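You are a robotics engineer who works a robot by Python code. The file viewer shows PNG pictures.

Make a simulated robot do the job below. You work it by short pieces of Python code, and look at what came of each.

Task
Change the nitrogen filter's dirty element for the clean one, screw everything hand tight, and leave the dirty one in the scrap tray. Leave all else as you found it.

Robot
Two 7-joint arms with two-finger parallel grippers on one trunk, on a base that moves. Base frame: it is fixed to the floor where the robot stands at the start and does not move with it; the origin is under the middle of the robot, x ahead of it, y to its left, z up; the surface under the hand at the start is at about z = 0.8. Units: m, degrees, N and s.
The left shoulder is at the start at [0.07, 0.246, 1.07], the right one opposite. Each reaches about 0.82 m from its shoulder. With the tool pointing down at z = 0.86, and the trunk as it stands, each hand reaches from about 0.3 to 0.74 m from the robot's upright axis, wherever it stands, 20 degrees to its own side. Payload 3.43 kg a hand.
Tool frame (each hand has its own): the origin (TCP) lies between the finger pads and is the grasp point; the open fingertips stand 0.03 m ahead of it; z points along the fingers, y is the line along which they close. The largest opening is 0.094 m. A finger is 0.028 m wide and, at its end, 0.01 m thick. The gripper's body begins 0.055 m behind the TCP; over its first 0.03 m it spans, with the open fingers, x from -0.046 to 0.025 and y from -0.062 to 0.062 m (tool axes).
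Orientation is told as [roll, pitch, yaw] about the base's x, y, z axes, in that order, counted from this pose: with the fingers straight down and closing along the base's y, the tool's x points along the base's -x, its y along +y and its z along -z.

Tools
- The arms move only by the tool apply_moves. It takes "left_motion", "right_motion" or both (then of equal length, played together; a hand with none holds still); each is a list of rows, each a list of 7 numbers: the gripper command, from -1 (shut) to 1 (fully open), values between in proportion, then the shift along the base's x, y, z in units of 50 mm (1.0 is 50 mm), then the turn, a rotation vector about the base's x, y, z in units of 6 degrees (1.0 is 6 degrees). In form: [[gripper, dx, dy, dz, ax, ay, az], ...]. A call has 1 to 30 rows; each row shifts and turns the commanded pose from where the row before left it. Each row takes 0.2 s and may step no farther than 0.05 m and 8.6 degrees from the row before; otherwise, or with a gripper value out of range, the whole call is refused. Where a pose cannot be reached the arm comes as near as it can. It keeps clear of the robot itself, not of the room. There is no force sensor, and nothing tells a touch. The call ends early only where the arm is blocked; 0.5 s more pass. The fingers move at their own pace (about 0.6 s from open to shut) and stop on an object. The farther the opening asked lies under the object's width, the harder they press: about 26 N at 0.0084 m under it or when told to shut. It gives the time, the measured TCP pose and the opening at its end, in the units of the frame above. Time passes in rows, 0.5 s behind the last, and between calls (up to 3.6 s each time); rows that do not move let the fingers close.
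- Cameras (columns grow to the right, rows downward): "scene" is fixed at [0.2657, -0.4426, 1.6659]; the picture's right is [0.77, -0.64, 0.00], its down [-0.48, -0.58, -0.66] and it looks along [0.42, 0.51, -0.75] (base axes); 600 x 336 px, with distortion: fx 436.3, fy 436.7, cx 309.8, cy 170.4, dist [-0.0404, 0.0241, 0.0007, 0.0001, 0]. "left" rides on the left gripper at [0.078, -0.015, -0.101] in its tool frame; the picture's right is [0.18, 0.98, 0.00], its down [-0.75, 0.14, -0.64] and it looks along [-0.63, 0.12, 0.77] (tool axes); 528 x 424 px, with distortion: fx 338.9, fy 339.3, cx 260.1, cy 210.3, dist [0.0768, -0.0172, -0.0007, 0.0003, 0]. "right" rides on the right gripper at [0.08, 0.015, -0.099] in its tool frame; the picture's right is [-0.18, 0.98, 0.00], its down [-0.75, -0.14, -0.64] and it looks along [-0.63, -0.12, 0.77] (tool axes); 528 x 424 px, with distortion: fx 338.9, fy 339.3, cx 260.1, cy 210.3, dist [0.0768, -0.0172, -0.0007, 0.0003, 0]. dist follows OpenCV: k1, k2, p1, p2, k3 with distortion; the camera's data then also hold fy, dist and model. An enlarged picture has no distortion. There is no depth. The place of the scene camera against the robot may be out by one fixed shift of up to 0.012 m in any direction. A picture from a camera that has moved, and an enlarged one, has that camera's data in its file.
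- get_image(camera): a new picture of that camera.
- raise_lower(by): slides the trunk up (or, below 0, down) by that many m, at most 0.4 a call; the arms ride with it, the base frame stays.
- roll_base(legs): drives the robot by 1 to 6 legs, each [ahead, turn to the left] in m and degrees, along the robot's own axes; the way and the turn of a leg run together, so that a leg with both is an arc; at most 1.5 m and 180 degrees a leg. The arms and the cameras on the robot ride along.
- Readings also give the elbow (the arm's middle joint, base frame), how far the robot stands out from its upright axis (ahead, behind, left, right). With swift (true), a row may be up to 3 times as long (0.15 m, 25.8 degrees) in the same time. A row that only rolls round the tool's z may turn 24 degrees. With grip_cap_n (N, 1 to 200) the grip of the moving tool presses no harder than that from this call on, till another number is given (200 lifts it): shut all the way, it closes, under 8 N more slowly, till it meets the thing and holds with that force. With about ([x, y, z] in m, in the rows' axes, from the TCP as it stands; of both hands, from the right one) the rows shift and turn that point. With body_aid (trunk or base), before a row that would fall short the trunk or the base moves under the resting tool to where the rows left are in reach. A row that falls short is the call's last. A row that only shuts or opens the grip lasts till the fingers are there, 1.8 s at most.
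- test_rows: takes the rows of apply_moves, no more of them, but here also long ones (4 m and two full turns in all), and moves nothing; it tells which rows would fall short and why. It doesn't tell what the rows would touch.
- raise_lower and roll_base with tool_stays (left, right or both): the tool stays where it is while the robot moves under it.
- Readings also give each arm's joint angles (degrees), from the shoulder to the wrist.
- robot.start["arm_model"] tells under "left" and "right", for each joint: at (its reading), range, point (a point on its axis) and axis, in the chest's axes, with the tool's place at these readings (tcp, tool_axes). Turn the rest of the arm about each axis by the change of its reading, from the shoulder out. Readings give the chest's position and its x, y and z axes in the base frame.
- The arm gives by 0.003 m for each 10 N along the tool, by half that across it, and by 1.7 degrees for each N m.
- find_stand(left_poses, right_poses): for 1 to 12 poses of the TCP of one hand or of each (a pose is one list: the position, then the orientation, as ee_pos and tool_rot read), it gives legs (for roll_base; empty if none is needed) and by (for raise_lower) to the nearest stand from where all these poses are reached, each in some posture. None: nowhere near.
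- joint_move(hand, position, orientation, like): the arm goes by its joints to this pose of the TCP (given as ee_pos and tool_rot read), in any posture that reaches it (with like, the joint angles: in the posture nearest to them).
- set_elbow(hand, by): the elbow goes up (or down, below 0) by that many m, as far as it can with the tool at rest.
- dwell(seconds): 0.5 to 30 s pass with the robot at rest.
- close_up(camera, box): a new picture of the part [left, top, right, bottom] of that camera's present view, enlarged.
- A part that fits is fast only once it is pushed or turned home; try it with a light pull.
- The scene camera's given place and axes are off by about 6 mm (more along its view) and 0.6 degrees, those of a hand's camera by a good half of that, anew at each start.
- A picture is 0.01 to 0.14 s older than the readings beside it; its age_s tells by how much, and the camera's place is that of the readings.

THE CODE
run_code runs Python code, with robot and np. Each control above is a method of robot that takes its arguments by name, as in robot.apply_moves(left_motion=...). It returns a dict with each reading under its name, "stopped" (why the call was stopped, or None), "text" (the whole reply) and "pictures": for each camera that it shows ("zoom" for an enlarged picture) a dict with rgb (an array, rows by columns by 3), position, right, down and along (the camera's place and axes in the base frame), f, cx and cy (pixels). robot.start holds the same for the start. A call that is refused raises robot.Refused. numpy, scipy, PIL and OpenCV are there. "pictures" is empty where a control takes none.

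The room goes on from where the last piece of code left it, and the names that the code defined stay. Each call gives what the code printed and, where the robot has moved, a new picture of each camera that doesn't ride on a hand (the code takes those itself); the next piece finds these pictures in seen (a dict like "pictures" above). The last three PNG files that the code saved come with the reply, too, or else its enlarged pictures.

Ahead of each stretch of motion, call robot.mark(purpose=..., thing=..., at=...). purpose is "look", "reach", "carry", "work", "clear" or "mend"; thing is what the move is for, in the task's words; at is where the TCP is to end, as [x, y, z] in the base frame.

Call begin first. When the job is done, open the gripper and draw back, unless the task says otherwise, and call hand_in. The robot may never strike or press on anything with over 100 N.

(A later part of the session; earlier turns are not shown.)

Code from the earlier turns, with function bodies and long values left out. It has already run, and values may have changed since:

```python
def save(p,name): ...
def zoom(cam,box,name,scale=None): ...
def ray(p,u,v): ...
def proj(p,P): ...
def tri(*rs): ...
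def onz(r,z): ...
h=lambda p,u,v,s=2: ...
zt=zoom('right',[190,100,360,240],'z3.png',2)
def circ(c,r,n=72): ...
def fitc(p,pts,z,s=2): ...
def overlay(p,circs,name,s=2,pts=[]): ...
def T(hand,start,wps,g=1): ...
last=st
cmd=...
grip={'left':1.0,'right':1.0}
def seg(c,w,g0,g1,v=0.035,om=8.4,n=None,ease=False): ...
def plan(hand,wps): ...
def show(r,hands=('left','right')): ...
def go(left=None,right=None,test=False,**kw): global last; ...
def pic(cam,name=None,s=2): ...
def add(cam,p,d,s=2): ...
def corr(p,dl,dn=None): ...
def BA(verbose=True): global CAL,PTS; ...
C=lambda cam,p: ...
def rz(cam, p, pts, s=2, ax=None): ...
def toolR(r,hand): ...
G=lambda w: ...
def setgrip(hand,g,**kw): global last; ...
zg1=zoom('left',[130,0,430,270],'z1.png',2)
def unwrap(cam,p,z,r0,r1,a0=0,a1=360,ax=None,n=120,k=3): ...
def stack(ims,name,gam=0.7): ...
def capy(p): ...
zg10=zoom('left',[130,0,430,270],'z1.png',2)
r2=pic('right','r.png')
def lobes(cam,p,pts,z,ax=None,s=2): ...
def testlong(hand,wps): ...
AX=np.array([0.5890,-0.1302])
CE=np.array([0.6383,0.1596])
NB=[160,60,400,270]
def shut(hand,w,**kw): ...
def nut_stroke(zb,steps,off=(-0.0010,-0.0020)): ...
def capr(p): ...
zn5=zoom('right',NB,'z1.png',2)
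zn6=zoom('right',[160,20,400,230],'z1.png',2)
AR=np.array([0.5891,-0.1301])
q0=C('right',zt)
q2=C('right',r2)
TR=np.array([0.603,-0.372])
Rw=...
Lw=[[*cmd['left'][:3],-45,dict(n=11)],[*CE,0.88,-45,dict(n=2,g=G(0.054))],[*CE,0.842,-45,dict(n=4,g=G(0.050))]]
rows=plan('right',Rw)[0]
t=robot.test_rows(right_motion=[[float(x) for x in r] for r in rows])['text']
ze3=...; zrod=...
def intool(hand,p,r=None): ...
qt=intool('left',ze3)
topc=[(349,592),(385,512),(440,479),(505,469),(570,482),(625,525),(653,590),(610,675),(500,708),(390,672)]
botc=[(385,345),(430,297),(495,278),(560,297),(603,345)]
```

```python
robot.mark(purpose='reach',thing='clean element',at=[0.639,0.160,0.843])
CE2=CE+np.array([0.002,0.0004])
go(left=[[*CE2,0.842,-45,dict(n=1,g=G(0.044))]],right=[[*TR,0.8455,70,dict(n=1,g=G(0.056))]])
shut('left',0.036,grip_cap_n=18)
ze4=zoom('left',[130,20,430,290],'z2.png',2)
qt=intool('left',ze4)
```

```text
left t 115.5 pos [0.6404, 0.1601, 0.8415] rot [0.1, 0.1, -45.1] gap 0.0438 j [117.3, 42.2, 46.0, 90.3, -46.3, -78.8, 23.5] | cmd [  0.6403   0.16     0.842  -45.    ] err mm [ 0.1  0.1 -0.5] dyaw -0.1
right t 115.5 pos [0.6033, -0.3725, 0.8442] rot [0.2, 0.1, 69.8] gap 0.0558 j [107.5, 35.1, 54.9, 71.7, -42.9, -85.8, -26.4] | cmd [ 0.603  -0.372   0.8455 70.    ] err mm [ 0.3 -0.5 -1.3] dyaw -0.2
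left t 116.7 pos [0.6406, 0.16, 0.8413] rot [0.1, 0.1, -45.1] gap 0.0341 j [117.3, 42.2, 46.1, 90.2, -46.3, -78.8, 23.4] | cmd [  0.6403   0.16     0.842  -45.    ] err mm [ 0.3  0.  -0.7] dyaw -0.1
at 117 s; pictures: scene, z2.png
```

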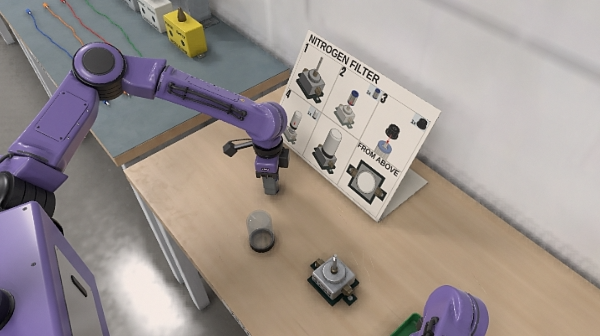

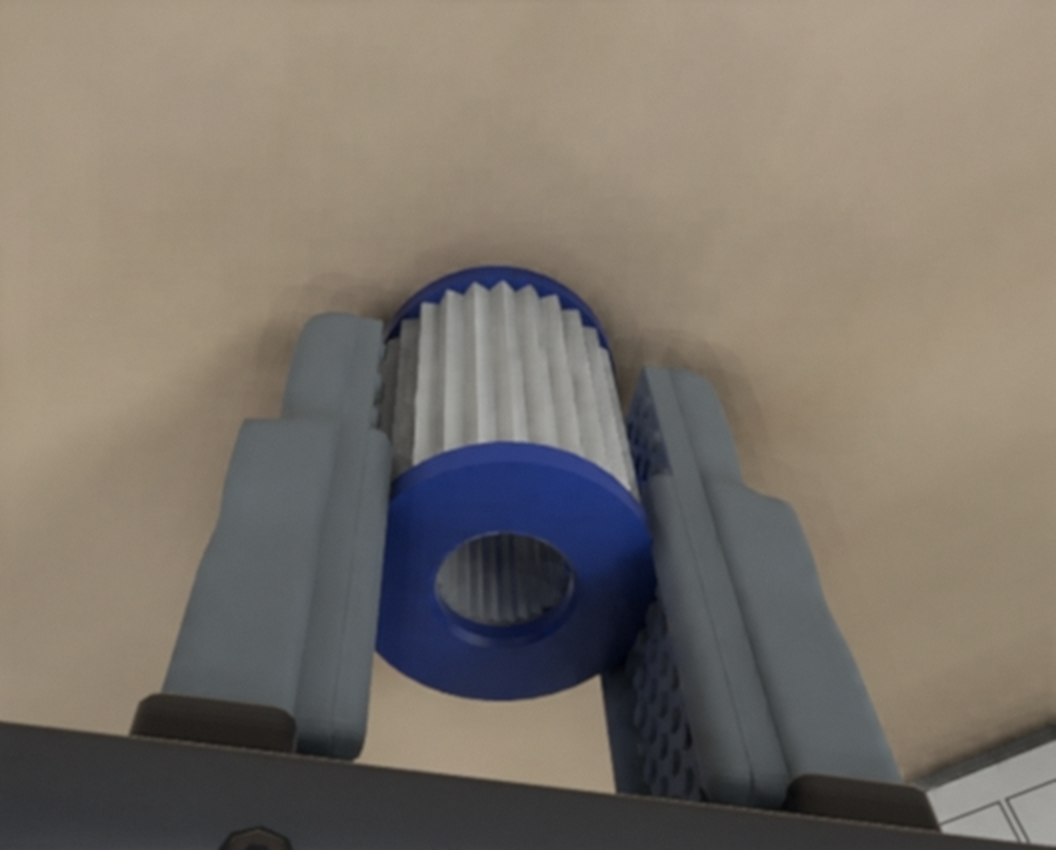

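```python
robot.mark(purpose='carry',thing='clean element',at=[*AX,0.892])
AL=np.array([0.5890,-0.1302])
Lw=[[*CE2,0.875,-45,dict(n=2)],[0.636,0.135,0.925,-38,dict(n=2)],[0.598,-0.075,0.98,-6,dict(n=6)],[*AL,0.978,0,dict(n=2)],[*AL,0.964,0,dict(n=2)]]
Rw=[[*TR,0.90,70,dict(n=3)],[0.56,-0.36,0.93,85,dict(n=3)]]
a={k+'_motion':[[float(x) for x in r] for r in plan(k,w)[0]] for k,w in (('left',Lw),('right',Rw))}
a['right_motion']+=[[grip['right'],0,0,0,0,0,0]]*(len(a['left_motion'])-len(a['right_motion']))
t=robot.test_rows(**a)['text']; print(t)
if 'every row' in t:
    go(left=Lw,right=Rw)
    ze5=zoom('left',[130,0,430,290],'z2.png',2); zs8=zoom('scene',[295,200,375,305],'z3.png',2); pic('right','r.png')
```

```text
every row is in reach
left t 120.2 pos [0.5902, -0.1312, 0.9638] rot [0.0, 0.0, -0.1] gap 0.0341 j [125.0, -4.6, 48.9, 63.8, -11.3, -89.1, 83.7] | cmd [ 0.589  -0.1302  0.964   0.    ] err mm [ 1.2 -1.  -0.2] dyaw -0.1
right t 120.2 pos [0.5586, -0.3593, 0.9291] rot [0.0, 0.0, 84.7] gap 0.0558 j [119.0, 43.3, 57.2, 86.2, -39.2, -96.1, -30.9] | cmd [ 0.56 -0.36  0.93 85.  ] err mm [-1.4  0.7 -0.9] dyaw -0.3
at 120 s; pictures: scene, z2.png, z3.png, r.png
```

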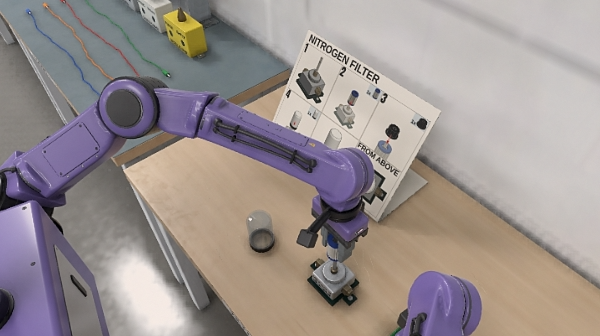

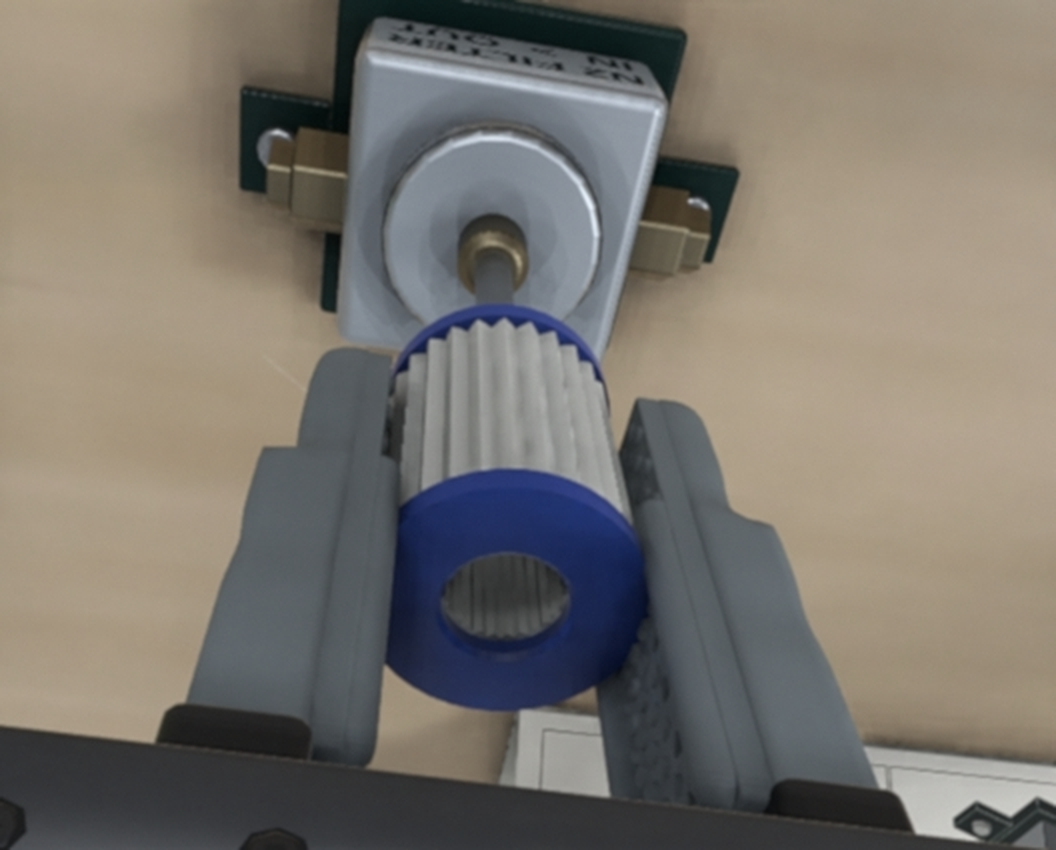

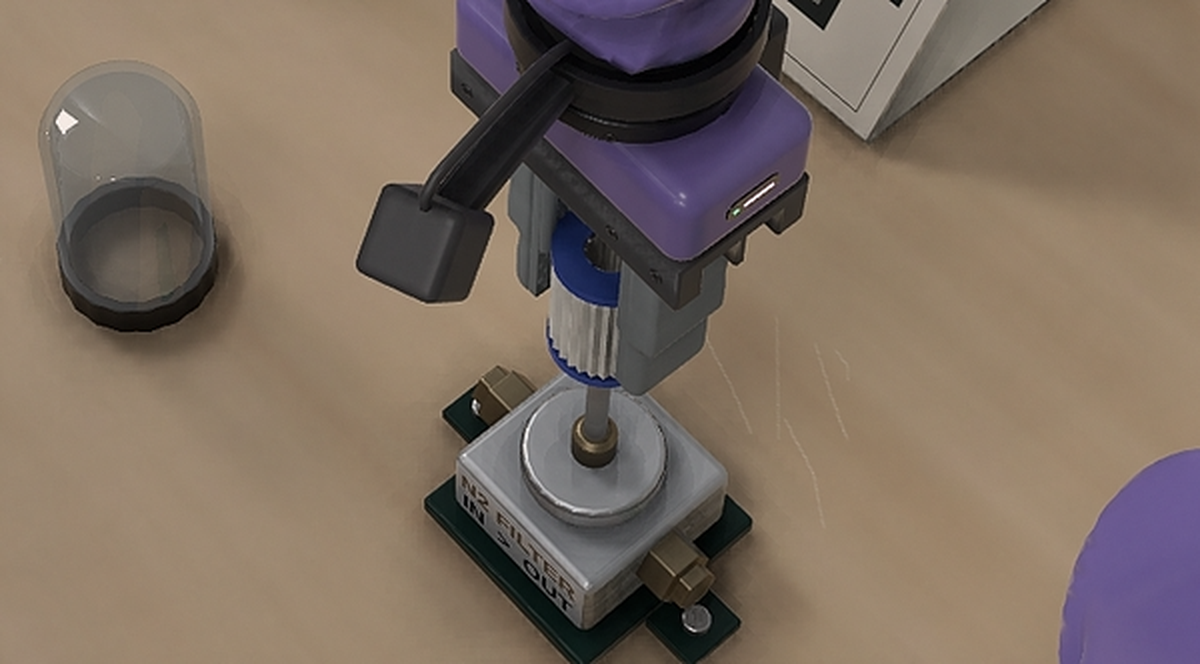

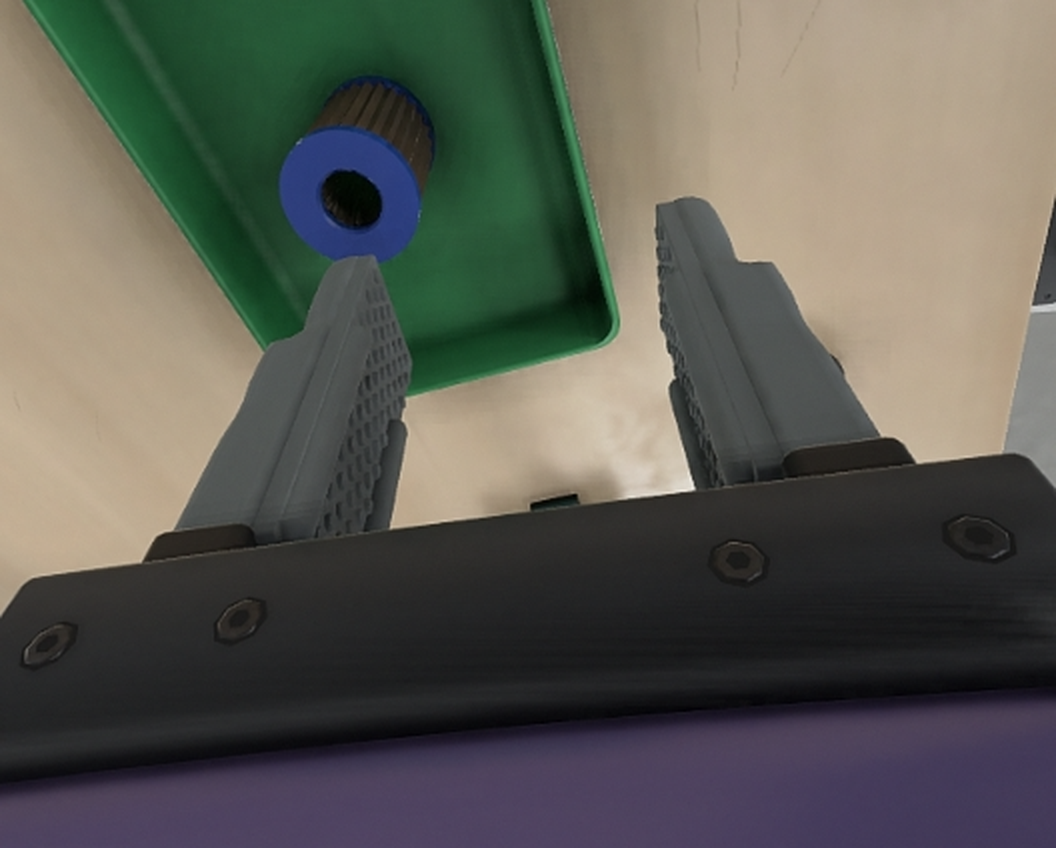

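```python
qt=intool('left',ze5)
zt_=last['left_ee_pos'][2]
bot5=[(398,360),(440,320),(500,304),(560,322),(600,368)]
top5=[(402,525),(450,493),(510,484),(575,499),(630,545),(600,685),(503,710),(400,678)]
hole5=[(440,603),(462,566),(507,551),(552,567),(572,603),(550,645),(503,659),(458,642)]
print('elem bottom',fitc(qt,bot5,0.8413-0.7965)[:2],'top',fitc(qt,top5,0.8413-0.848)[:2],fitc(qt,hole5,0.8413-0.848)[:2])
print('spigot base',fitc(qt,[(459,245),(468,224),(493,213),(517,224),(527,245)],zt_-0.8472)[:2])
print('boss top',fitc(qt,[(388,235),(415,165),(492,131),(570,165),(599,235),(575,300),(410,300)],zt_-0.8465)[:2])
Rt=toolR(last,'left'); print('axis by reading',Rt.T@(np.array([*AX,0.9])-last['left_ee_pos']))
add('left',ze5,dict(tA=(738,170),tC=(242,88),pMP=(685,32)))
overlay(C('left',ze5),[([*AX,0.8472],0.0078,'red'),([*AX,0.8465],0.024,'yellow')],'z1.png')
```

```text
elem bottom (array([0.0009, 0.0001]), np.float64(0.0177)) top (array([ 0.0021, -0.0001]), np.float64(0.0177)) (array([0.0023, 0.    ]), np.float64(0.0083))
spigot base (array([0.0007, 0.0008]), np.float64(0.0073))
boss top (array([0.0017, 0.0007]), np.float64(0.0226))
axis by reading [0.00120174 0.0009979  0.0638    ]
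at 120 s; pictures: z1.png
```

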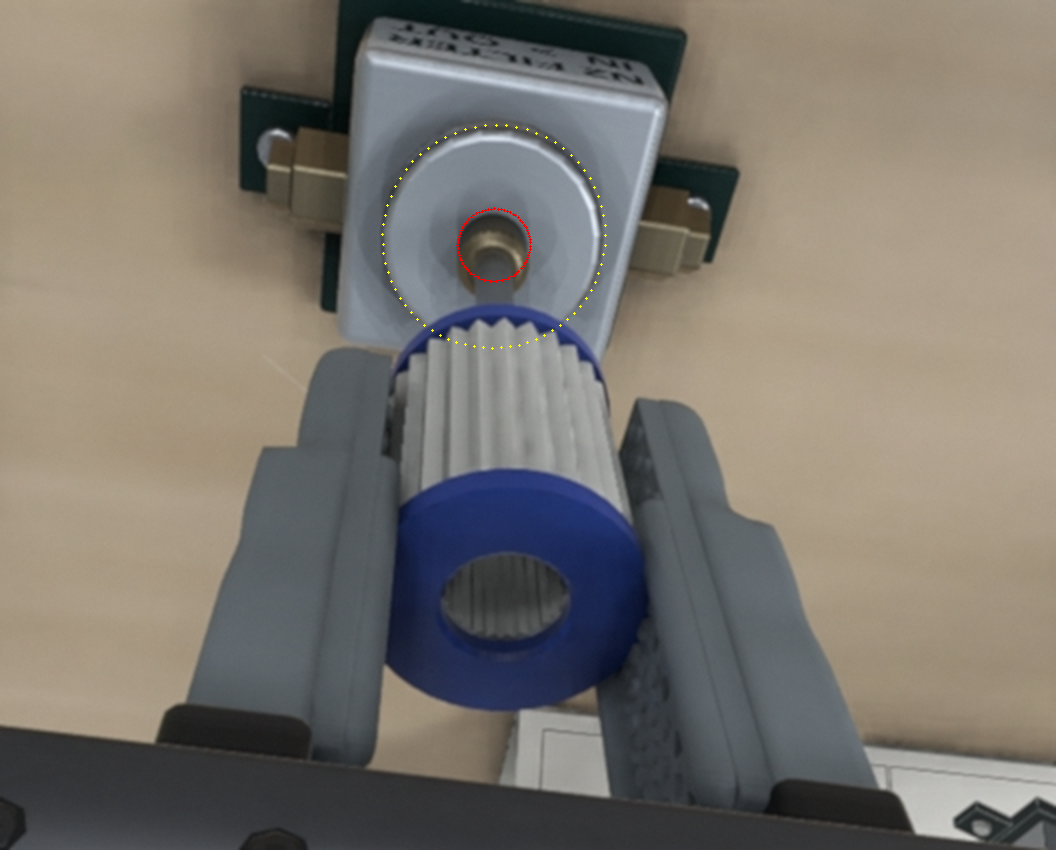

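```python
AL=np.array([0.5890,-0.1295])
go(left=[[*AL,0.95,0,dict(n=2)],[*AL,0.907,0,dict(n=4)]])
ze6=zoom('left',[130,0,430,290],'z2.png',2)
overlay(C('left',ze6),[([*AX,0.8465],0.024,'yellow')],'z1.png',pts=[np.array([*AX,0.9093])])
```

```text
left t 121.8 pos [0.5886, -0.1293, 0.9063] rot [0.0, 0.1, -0.1] gap 0.0341 j [120.4, -4.7, 47.2, 66.5, -17.3, -81.3, 82.3] | cmd [ 0.589  -0.1295  0.907   0.    ] err mm [-0.4  0.2 -0.7] dyaw -0.1
at 122 s; pictures: scene, z2.png, z1.png
```

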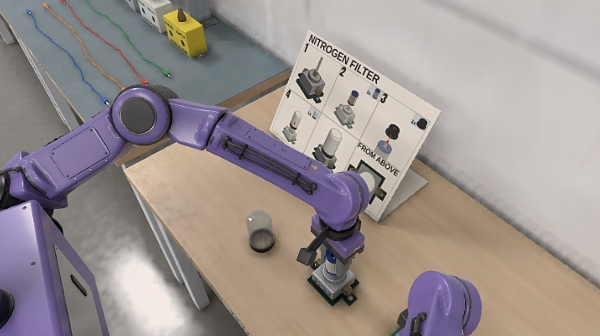

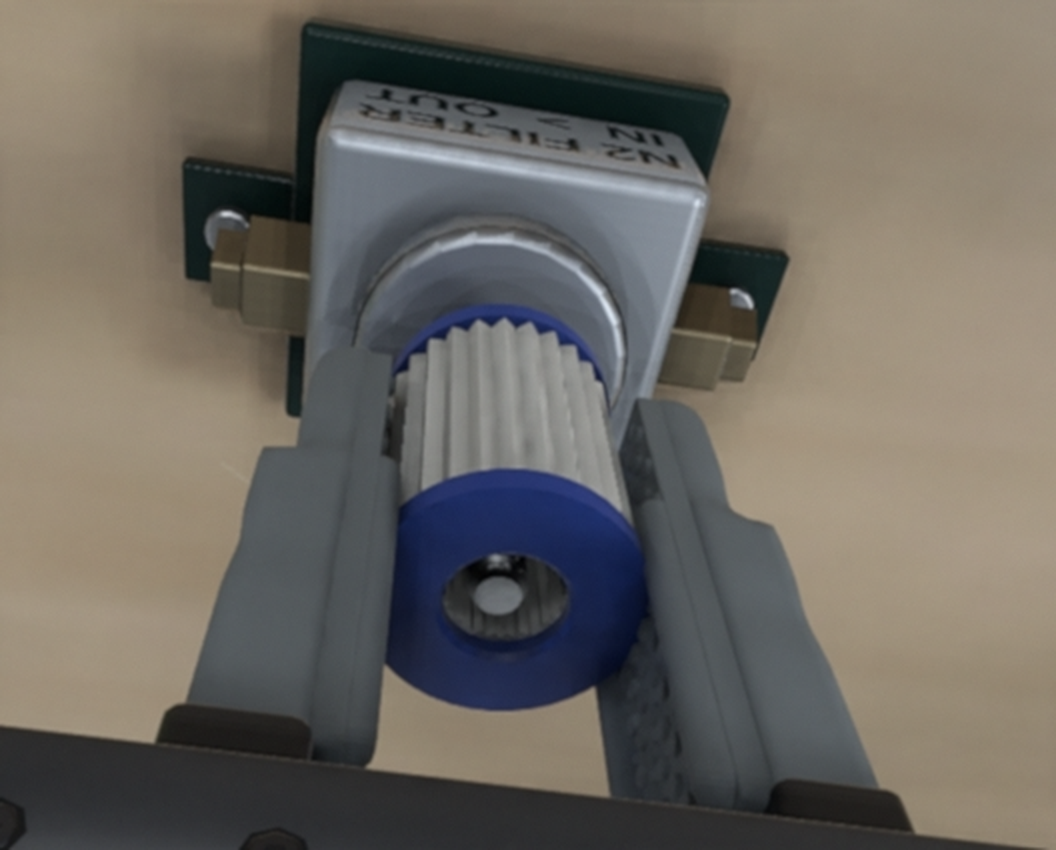

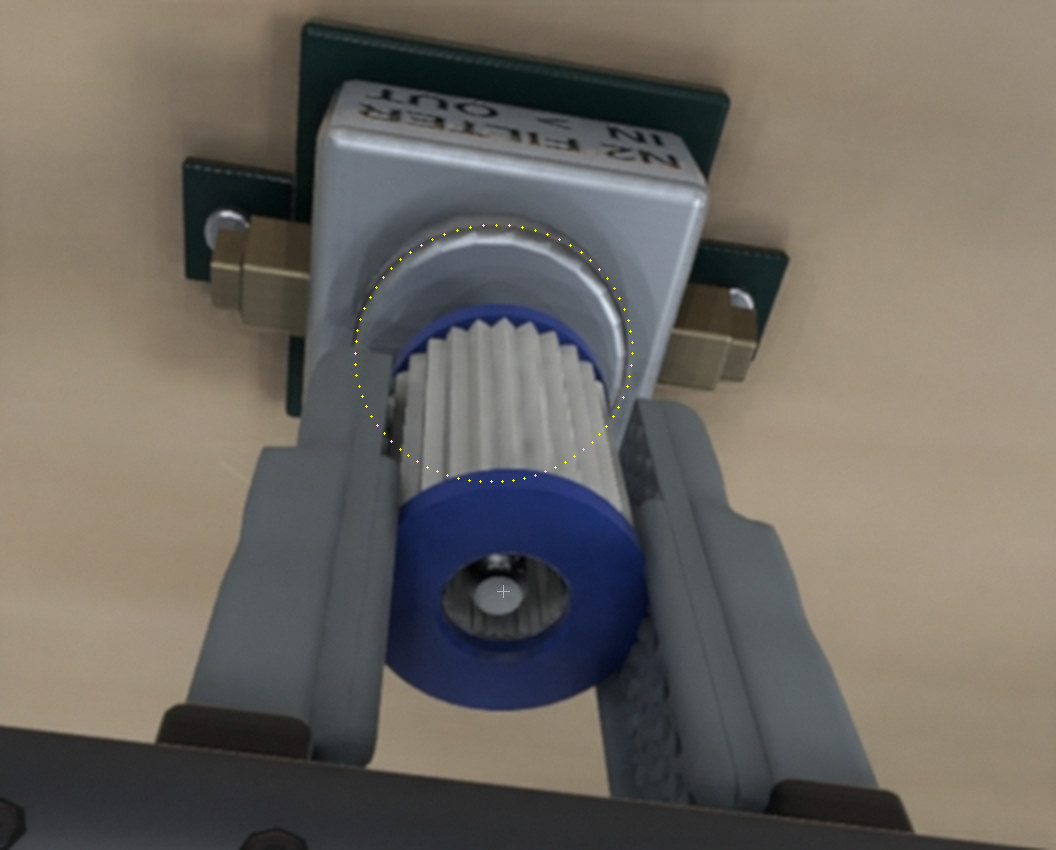

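```python
AL=np.array([0.5905,-0.1306])
robot.mark(purpose='work',thing='clean element',at=[*AX,0.891])
go(left=[[*AL,0.9055,0,dict(n=1)],[*AL,0.8895,0,dict(n=5)]])
ze7=zoom('left',[130,0,430,290],'z2.png',2); zs9=zoom('scene',[295,235,375,305],'z3.png',2)
```

```text
left t 123.2 pos [0.59, -0.1306, 0.8919] rot [0.0, 0.0, -0.1] gap 0.0341 j [118.9, -5.4, 46.2, 65.9, -18.2, -79.5, 81.6] | cmd [ 0.5905 -0.1306  0.8895  0.    ] err mm [-0.5  0.   2.4] dyaw -0.1
at 123 s; pictures: scene, z2.png, z3.png
```

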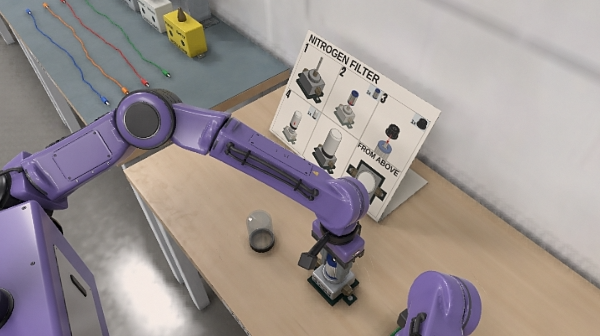

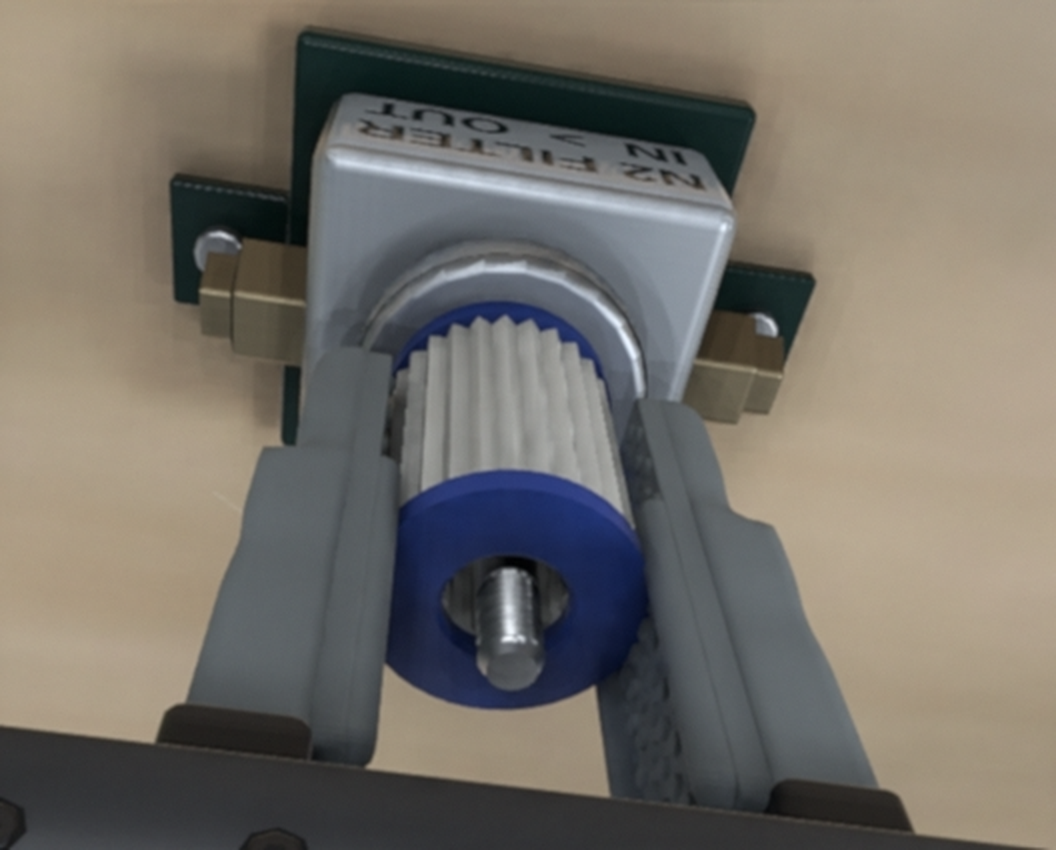

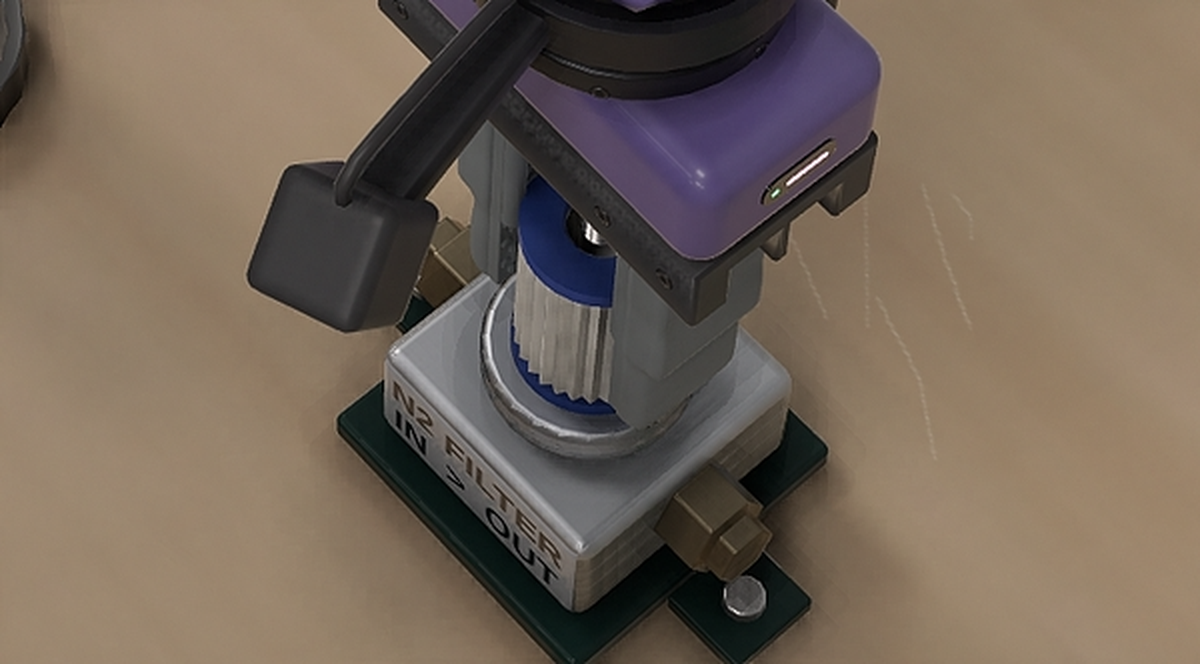

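```python
NT=np.array([0.4735,-0.2312])
robot.mark(purpose='clear',thing='clean element',at=[0.53,0.12,0.96])
Lw=[[*AL,0.891,0,dict(n=1,g=G(0.056))],[*AL,0.891,0,dict(n=1)],[*AL,0.955,0,dict(n=3)],[0.582,-0.10,0.972,0,dict(n=1)]]
go(left=Lw)
ze8=zoom('left',[130,0,430,290],'z2.png',2)
robot.mark(purpose='reach',thing='element nut',at=[*NT,0.833])
Lw=[[0.535,0.09,0.965,0,dict(n=5,g=G(0.078))],[0.53,0.12,0.96,0,dict(n=2)]]
Rw=[[0.485,-0.25,0.915,98,dict(n=4,g=G(0.044))],[*NT,0.89,100,dict(n=1)],[*NT,0.855,100,dict(n=2)]]
a={k+'_motion':[[float(x) for x in r] for r in plan(k,w)[0]] for k,w in (('left',Lw),('right',Rw))}
t=robot.test_rows(**a)['text']; print(t)
if 'every row' in t:
    go(left=Lw,right=Rw)
    zn7=zoom('right',NB,'z1.png',2); zs10=zoom('scene',[295,235,375,305],'z3.png',2)
```

```text
left t 125.0 pos [0.5827, -0.1002, 0.9729] rot [-0.1, -0.1, -0.1] gap 0.0564 j [129.2, 1.5, 48.7, 72.9, -13.2, -86.6, 83.4] | cmd [ 0.582 -0.1    0.972  0.   ] err mm [ 0.7 -0.2  0.9] dyaw -0.1
every row is in reach
left t 127.0 pos [0.5306, 0.1202, 0.9609] rot [-0.2, 0.1, -0.1] gap 0.0783 j [150.1, 38.7, 33.6, 114.2, -29.1, -79.7, 77.5] | cmd [0.53 0.12 0.96 0.  ] err mm [0.6 0.2 0.9] dyaw -0.1
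right t 127.0 pos [0.4725, -0.2306, 0.8553] rot [0.1, -0.2, 99.6] gap 0.0439 j [116.0, 40.6, 56.9, 112.1, -53.2, -81.8, -23.2] | cmd [  0.4735  -0.2312   0.855  100.    ] err mm [-1.   0.6  0.3] dyaw -0.4
at 127 s; pictures: scene, z2.png, z1.png, z3.png
```

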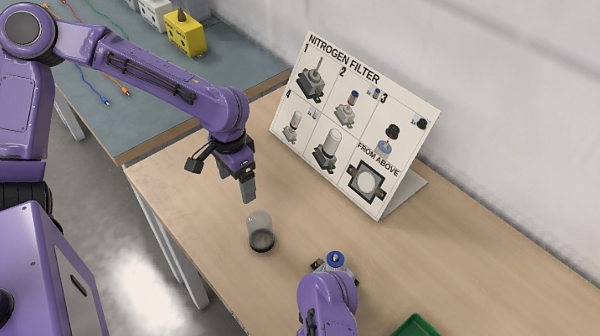

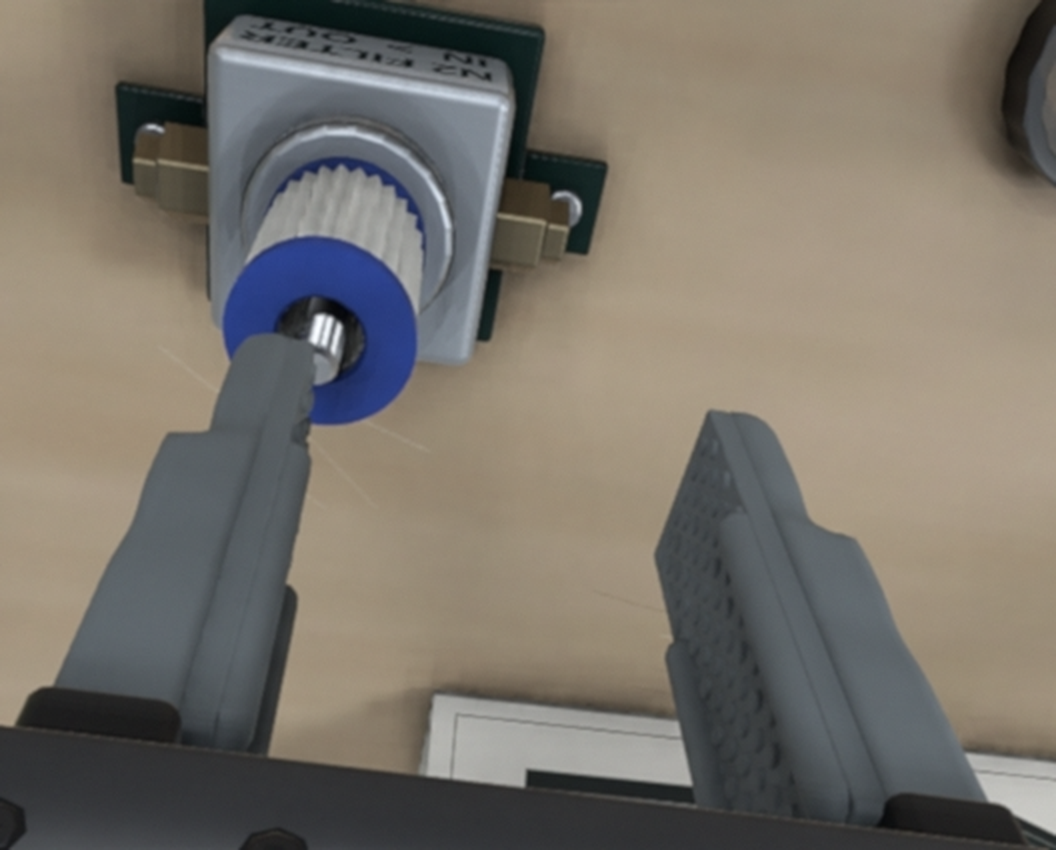

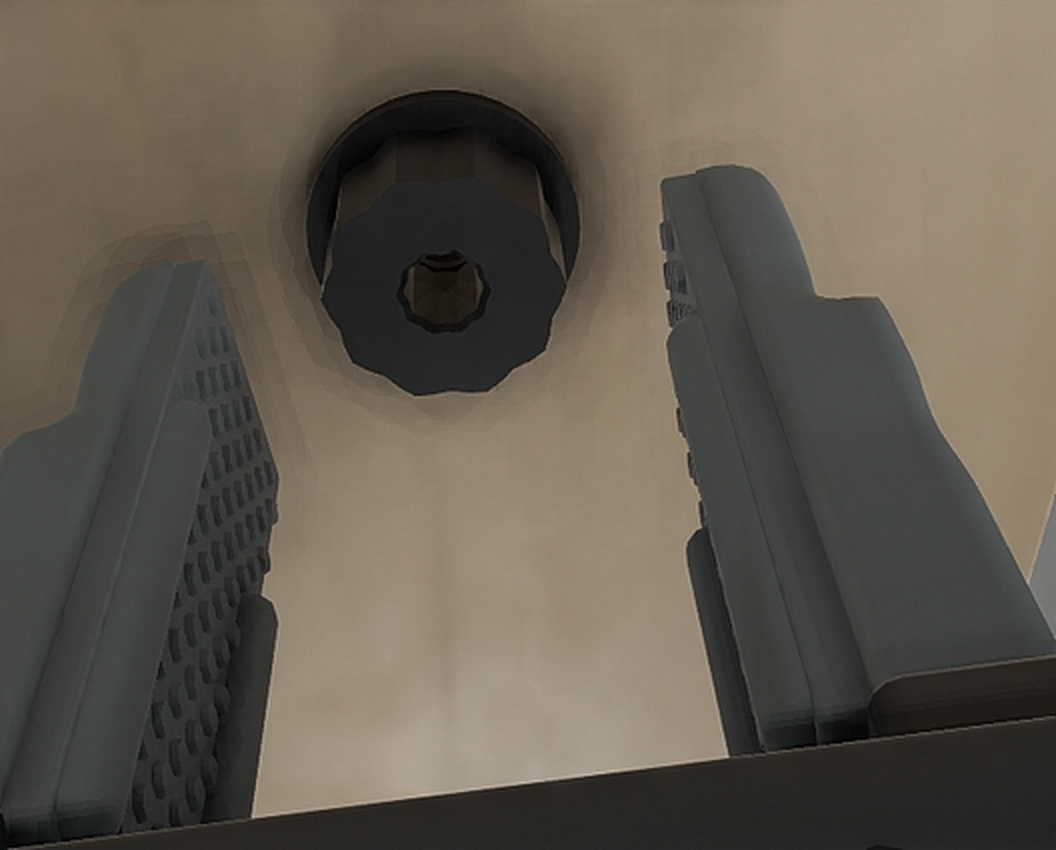

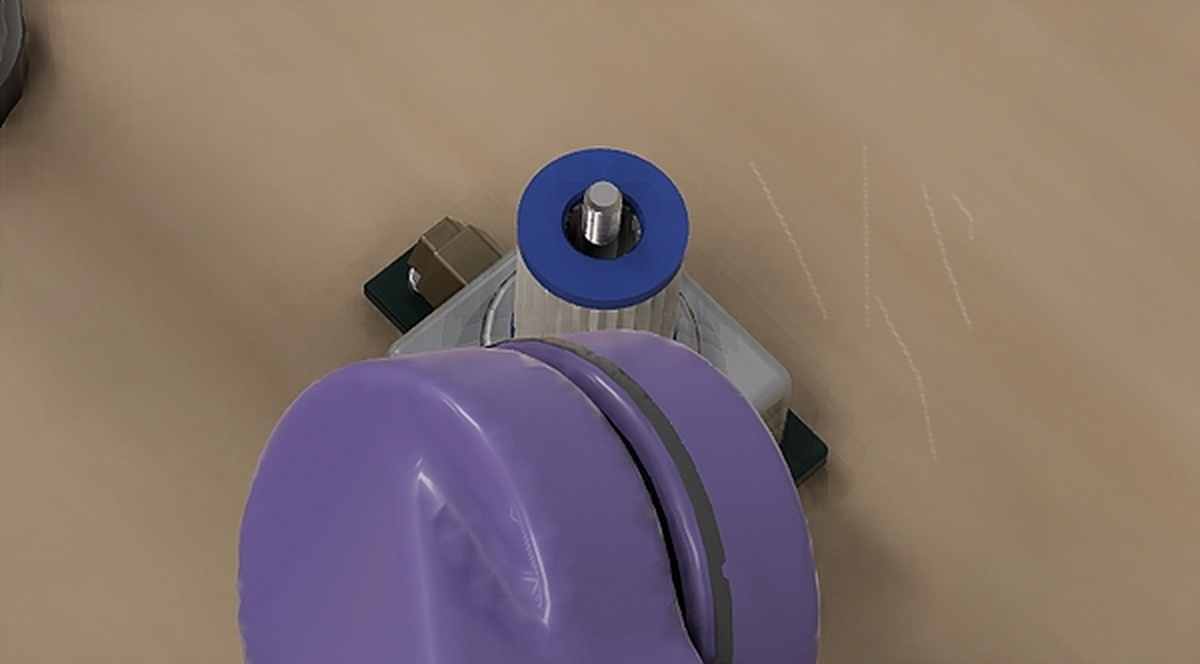

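```python
qt=intool('right',zn7)
zt0=0.8331-0.8135
ref=onz(h(qt,456,405),zt0); now=onz(h(qt,444,293),last['right_ee_pos'][2]-0.8135)
Rt=toolR(last,'right'); d=Rt@np.array([*(now-ref)[:2],0]); print(ref,now,d)
print(lobes('right',zn7,[(321,298),(352,362),(416,395),(487,392),(546,348),(566,283),(542,222),(478,185),(401,183),(339,227)],0.8135,ax=np.array(last['right_ee_pos'][:2])+d[:2]))
```

```text
[0.0016 0.0002 0.0196] [ 0.0023 -0.0009  0.0418] [ 1.20133028e-03 -5.06741071e-04 -4.36330550e-06]
(array([31.3, 33.3,  1.4,  5.4, 10.2, 10.2,  6.1,  2.5, 34.2, 31.2]), np.float64(2.0))
at 127 s; pictures: none, as the robot has not moved
```

```python
N2=np.array([0.4745,-0.2316])
go(right=[[*N2,0.8325,110,dict(n=3,g=G(0.036))]])
zn8=zoom('right',NB,'z1.png',2)
shut('right',0.0268,grip_cap_n=200)
zn9=zoom('right',NB,'z2.png',2)
```

```text
right t 128.1 pos [0.4753, -0.2327, 0.8323] rot [0.2, -0.1, 109.7] gap 0.0357 j [111.5, 40.8, 58.1, 111.1, -57.0, -81.0, -33.0] | cmd [  0.4745  -0.2316   0.8325 110.    ] err mm [ 0.8 -1.1 -0.2] dyaw -0.3
right t 128.7 pos [0.4753, -0.2327, 0.8318] rot [0.2, -0.1, 109.8] gap 0.0302 j [111.5, 40.8, 58.0, 111.1, -57.1, -81.0, -33.1] | cmd [  0.4745  -0.2316   0.8325 110.    ] err mm [ 0.8 -1.1 -0.7] dyaw -0.2
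right t 129.0 pos [0.4753, -0.2327, 0.8318] rot [0.2, -0.1, 109.7] gap 0.0302 j [111.5, 40.8, 58.0, 111.1, -57.1, -81.0, -33.0] | cmd [  0.4745  -0.2316   0.8325 110.    ] err mm [ 0.8 -1.1 -0.7] dyaw -0.3
at 129 s; pictures: scene, z1.png, z2.png
```

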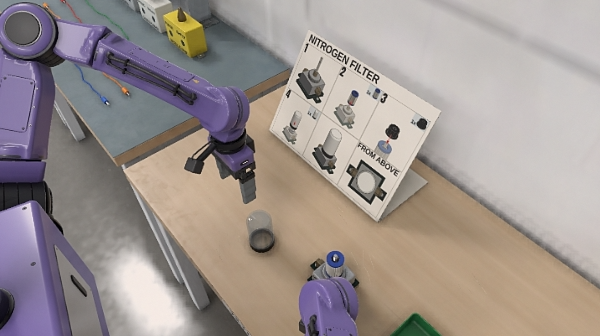

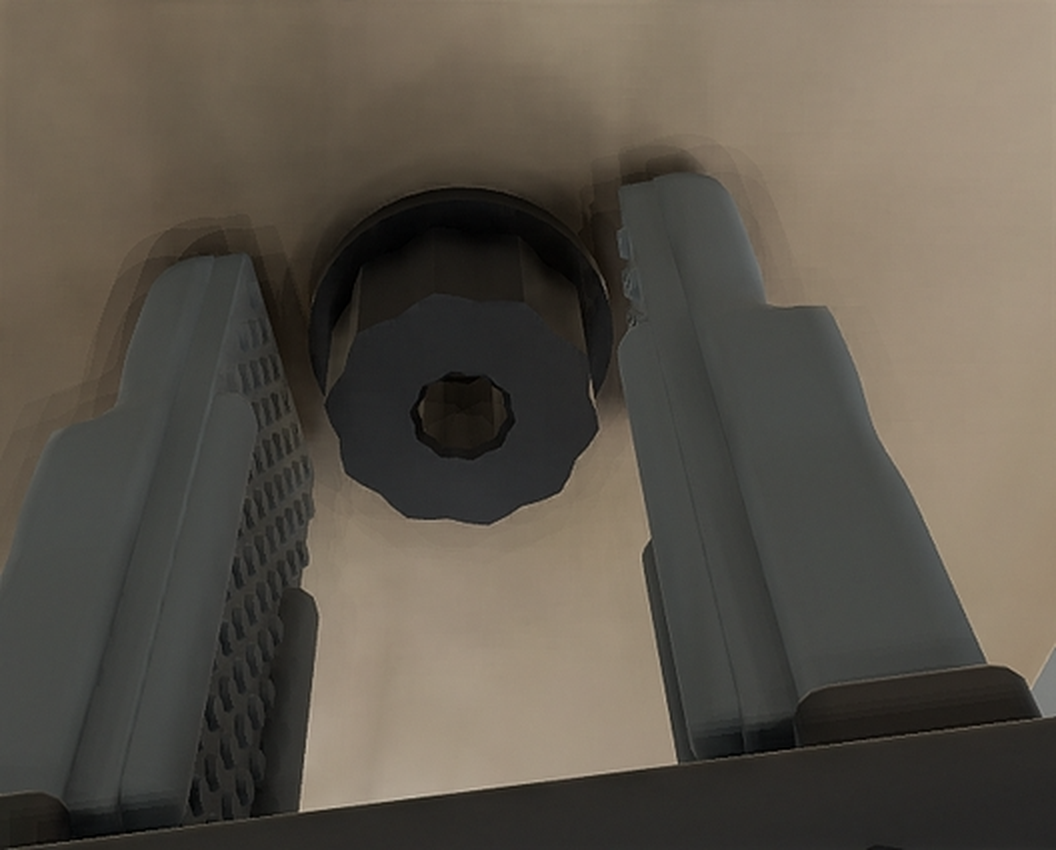

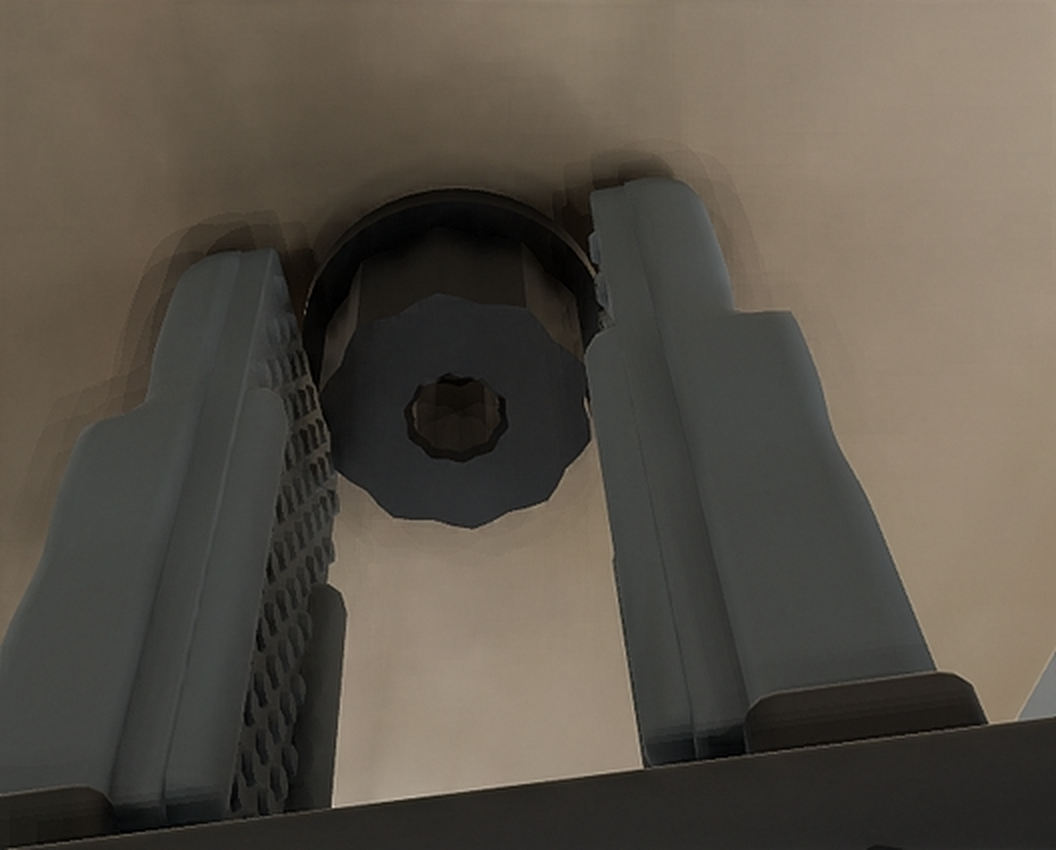

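```python
robot.mark(purpose='mend',thing='element nut',at=[*NT,0.834])
N2=np.array([0.4743,-0.2312])
go(right=[[*N2,0.8325,110,dict(n=1,g=G(0.036))],[*N2,0.8345,110,dict(n=1)]])
shut('right',0.0268)
zn9=zoom('right',NB,'z2.png',2)
```

```text
right t 130.0 pos [0.4747, -0.2326, 0.8337] rot [0.2, -0.1, 109.8] gap 0.036 j [111.8, 40.8, 58.1, 111.3, -56.8, -81.1, -32.9] | cmd [  0.4743  -0.2312   0.8345 110.    ] err mm [ 0.4 -1.4 -0.8] dyaw -0.2
right t 130.5 pos [0.4744, -0.2319, 0.8346] rot [0.2, -0.1, 109.8] gap 0.0254 j [111.9, 40.8, 58.1, 111.3, -56.7, -81.2, -32.9] | cmd [  0.4743  -0.2312   0.8345 110.    ] err mm [ 0.1 -0.7  0.1] dyaw -0.2
at 131 s; pictures: scene, z2.png
```

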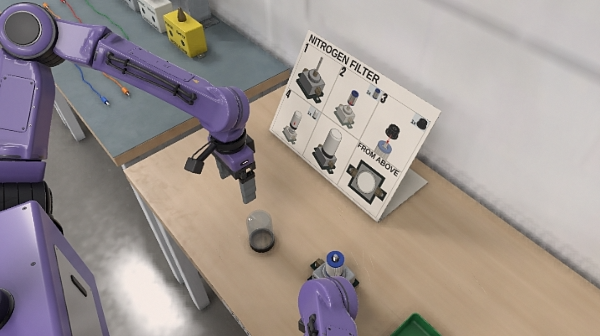

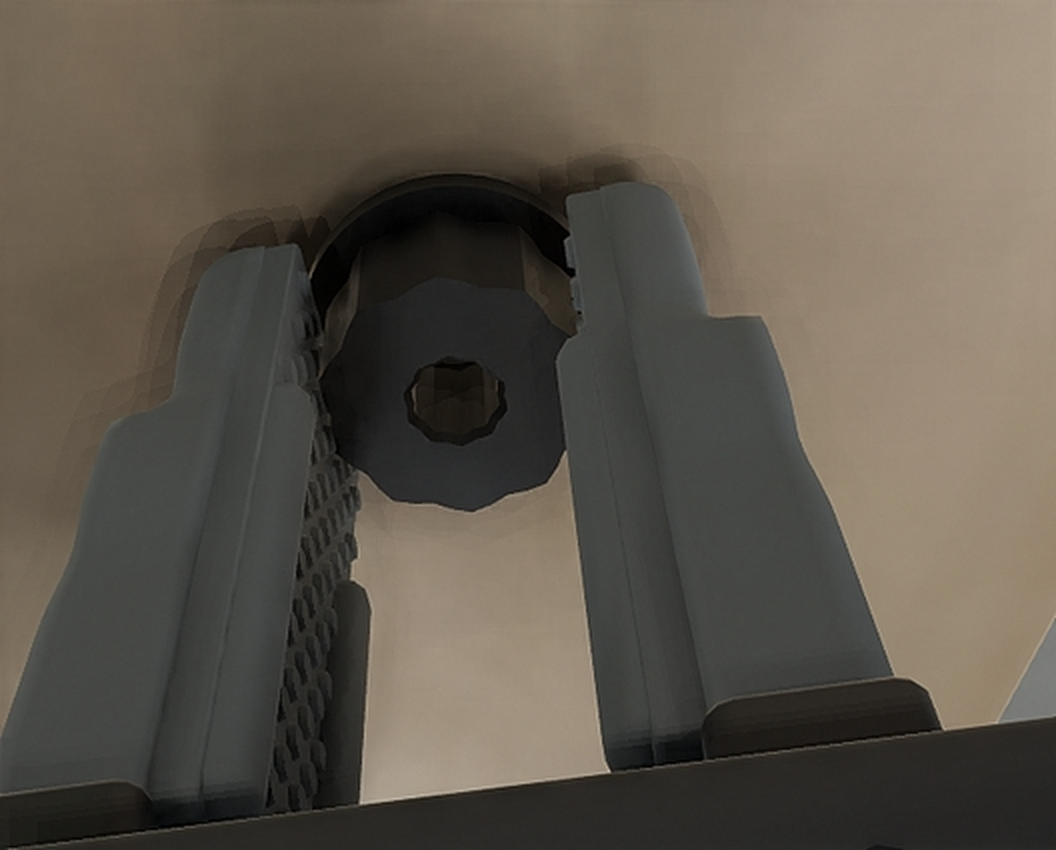

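```python
robot.mark(purpose='carry',thing='element nut',at=[*AX,0.94])
AR=np.array([0.5891,-0.1301])
W=[[*N2,0.87,110,dict(n=2)],[0.495,-0.212,0.925,110,dict(n=2)],[0.565,-0.152,0.965,110,dict(n=3)],[*AR,0.963,110,dict(n=2)],[*AR,0.950,110,dict(n=2)]]
t=robot.test_rows(right_motion=[[float(x) for x in r] for r in plan('right',W)[0]])['text']; print(t)
if 'every row' in t:
    go(right=W)
    zn10=zoom('right',[130,0,430,270],'z1.png',2)
    overlay(C('right',zn10),[([*AX,0.8465],0.024,'yellow'),([*AX,0.8975],0.018,'red')],'z2.png',pts=[PTS[k] for k in ('pPP','pPM','pMM','pMP','tA','tB','tC','tD')])
    zoom('scene',[295,215,375,305],'z3.png',2)
```

```text
every row is in reach
right t 133.2 pos [0.5896, -0.13, 0.9504] rot [0.0, 0.0, 109.8] gap 0.0254 j [114.8, 12.3, 66.3, 74.0, -32.1, -96.9, -36.3] | cmd [  0.5891  -0.1301   0.95   110.    ] err mm [0.5 0.1 0.4] dyaw -0.2
at 133 s; pictures: scene, z1.png, z2.png, z3.png
```

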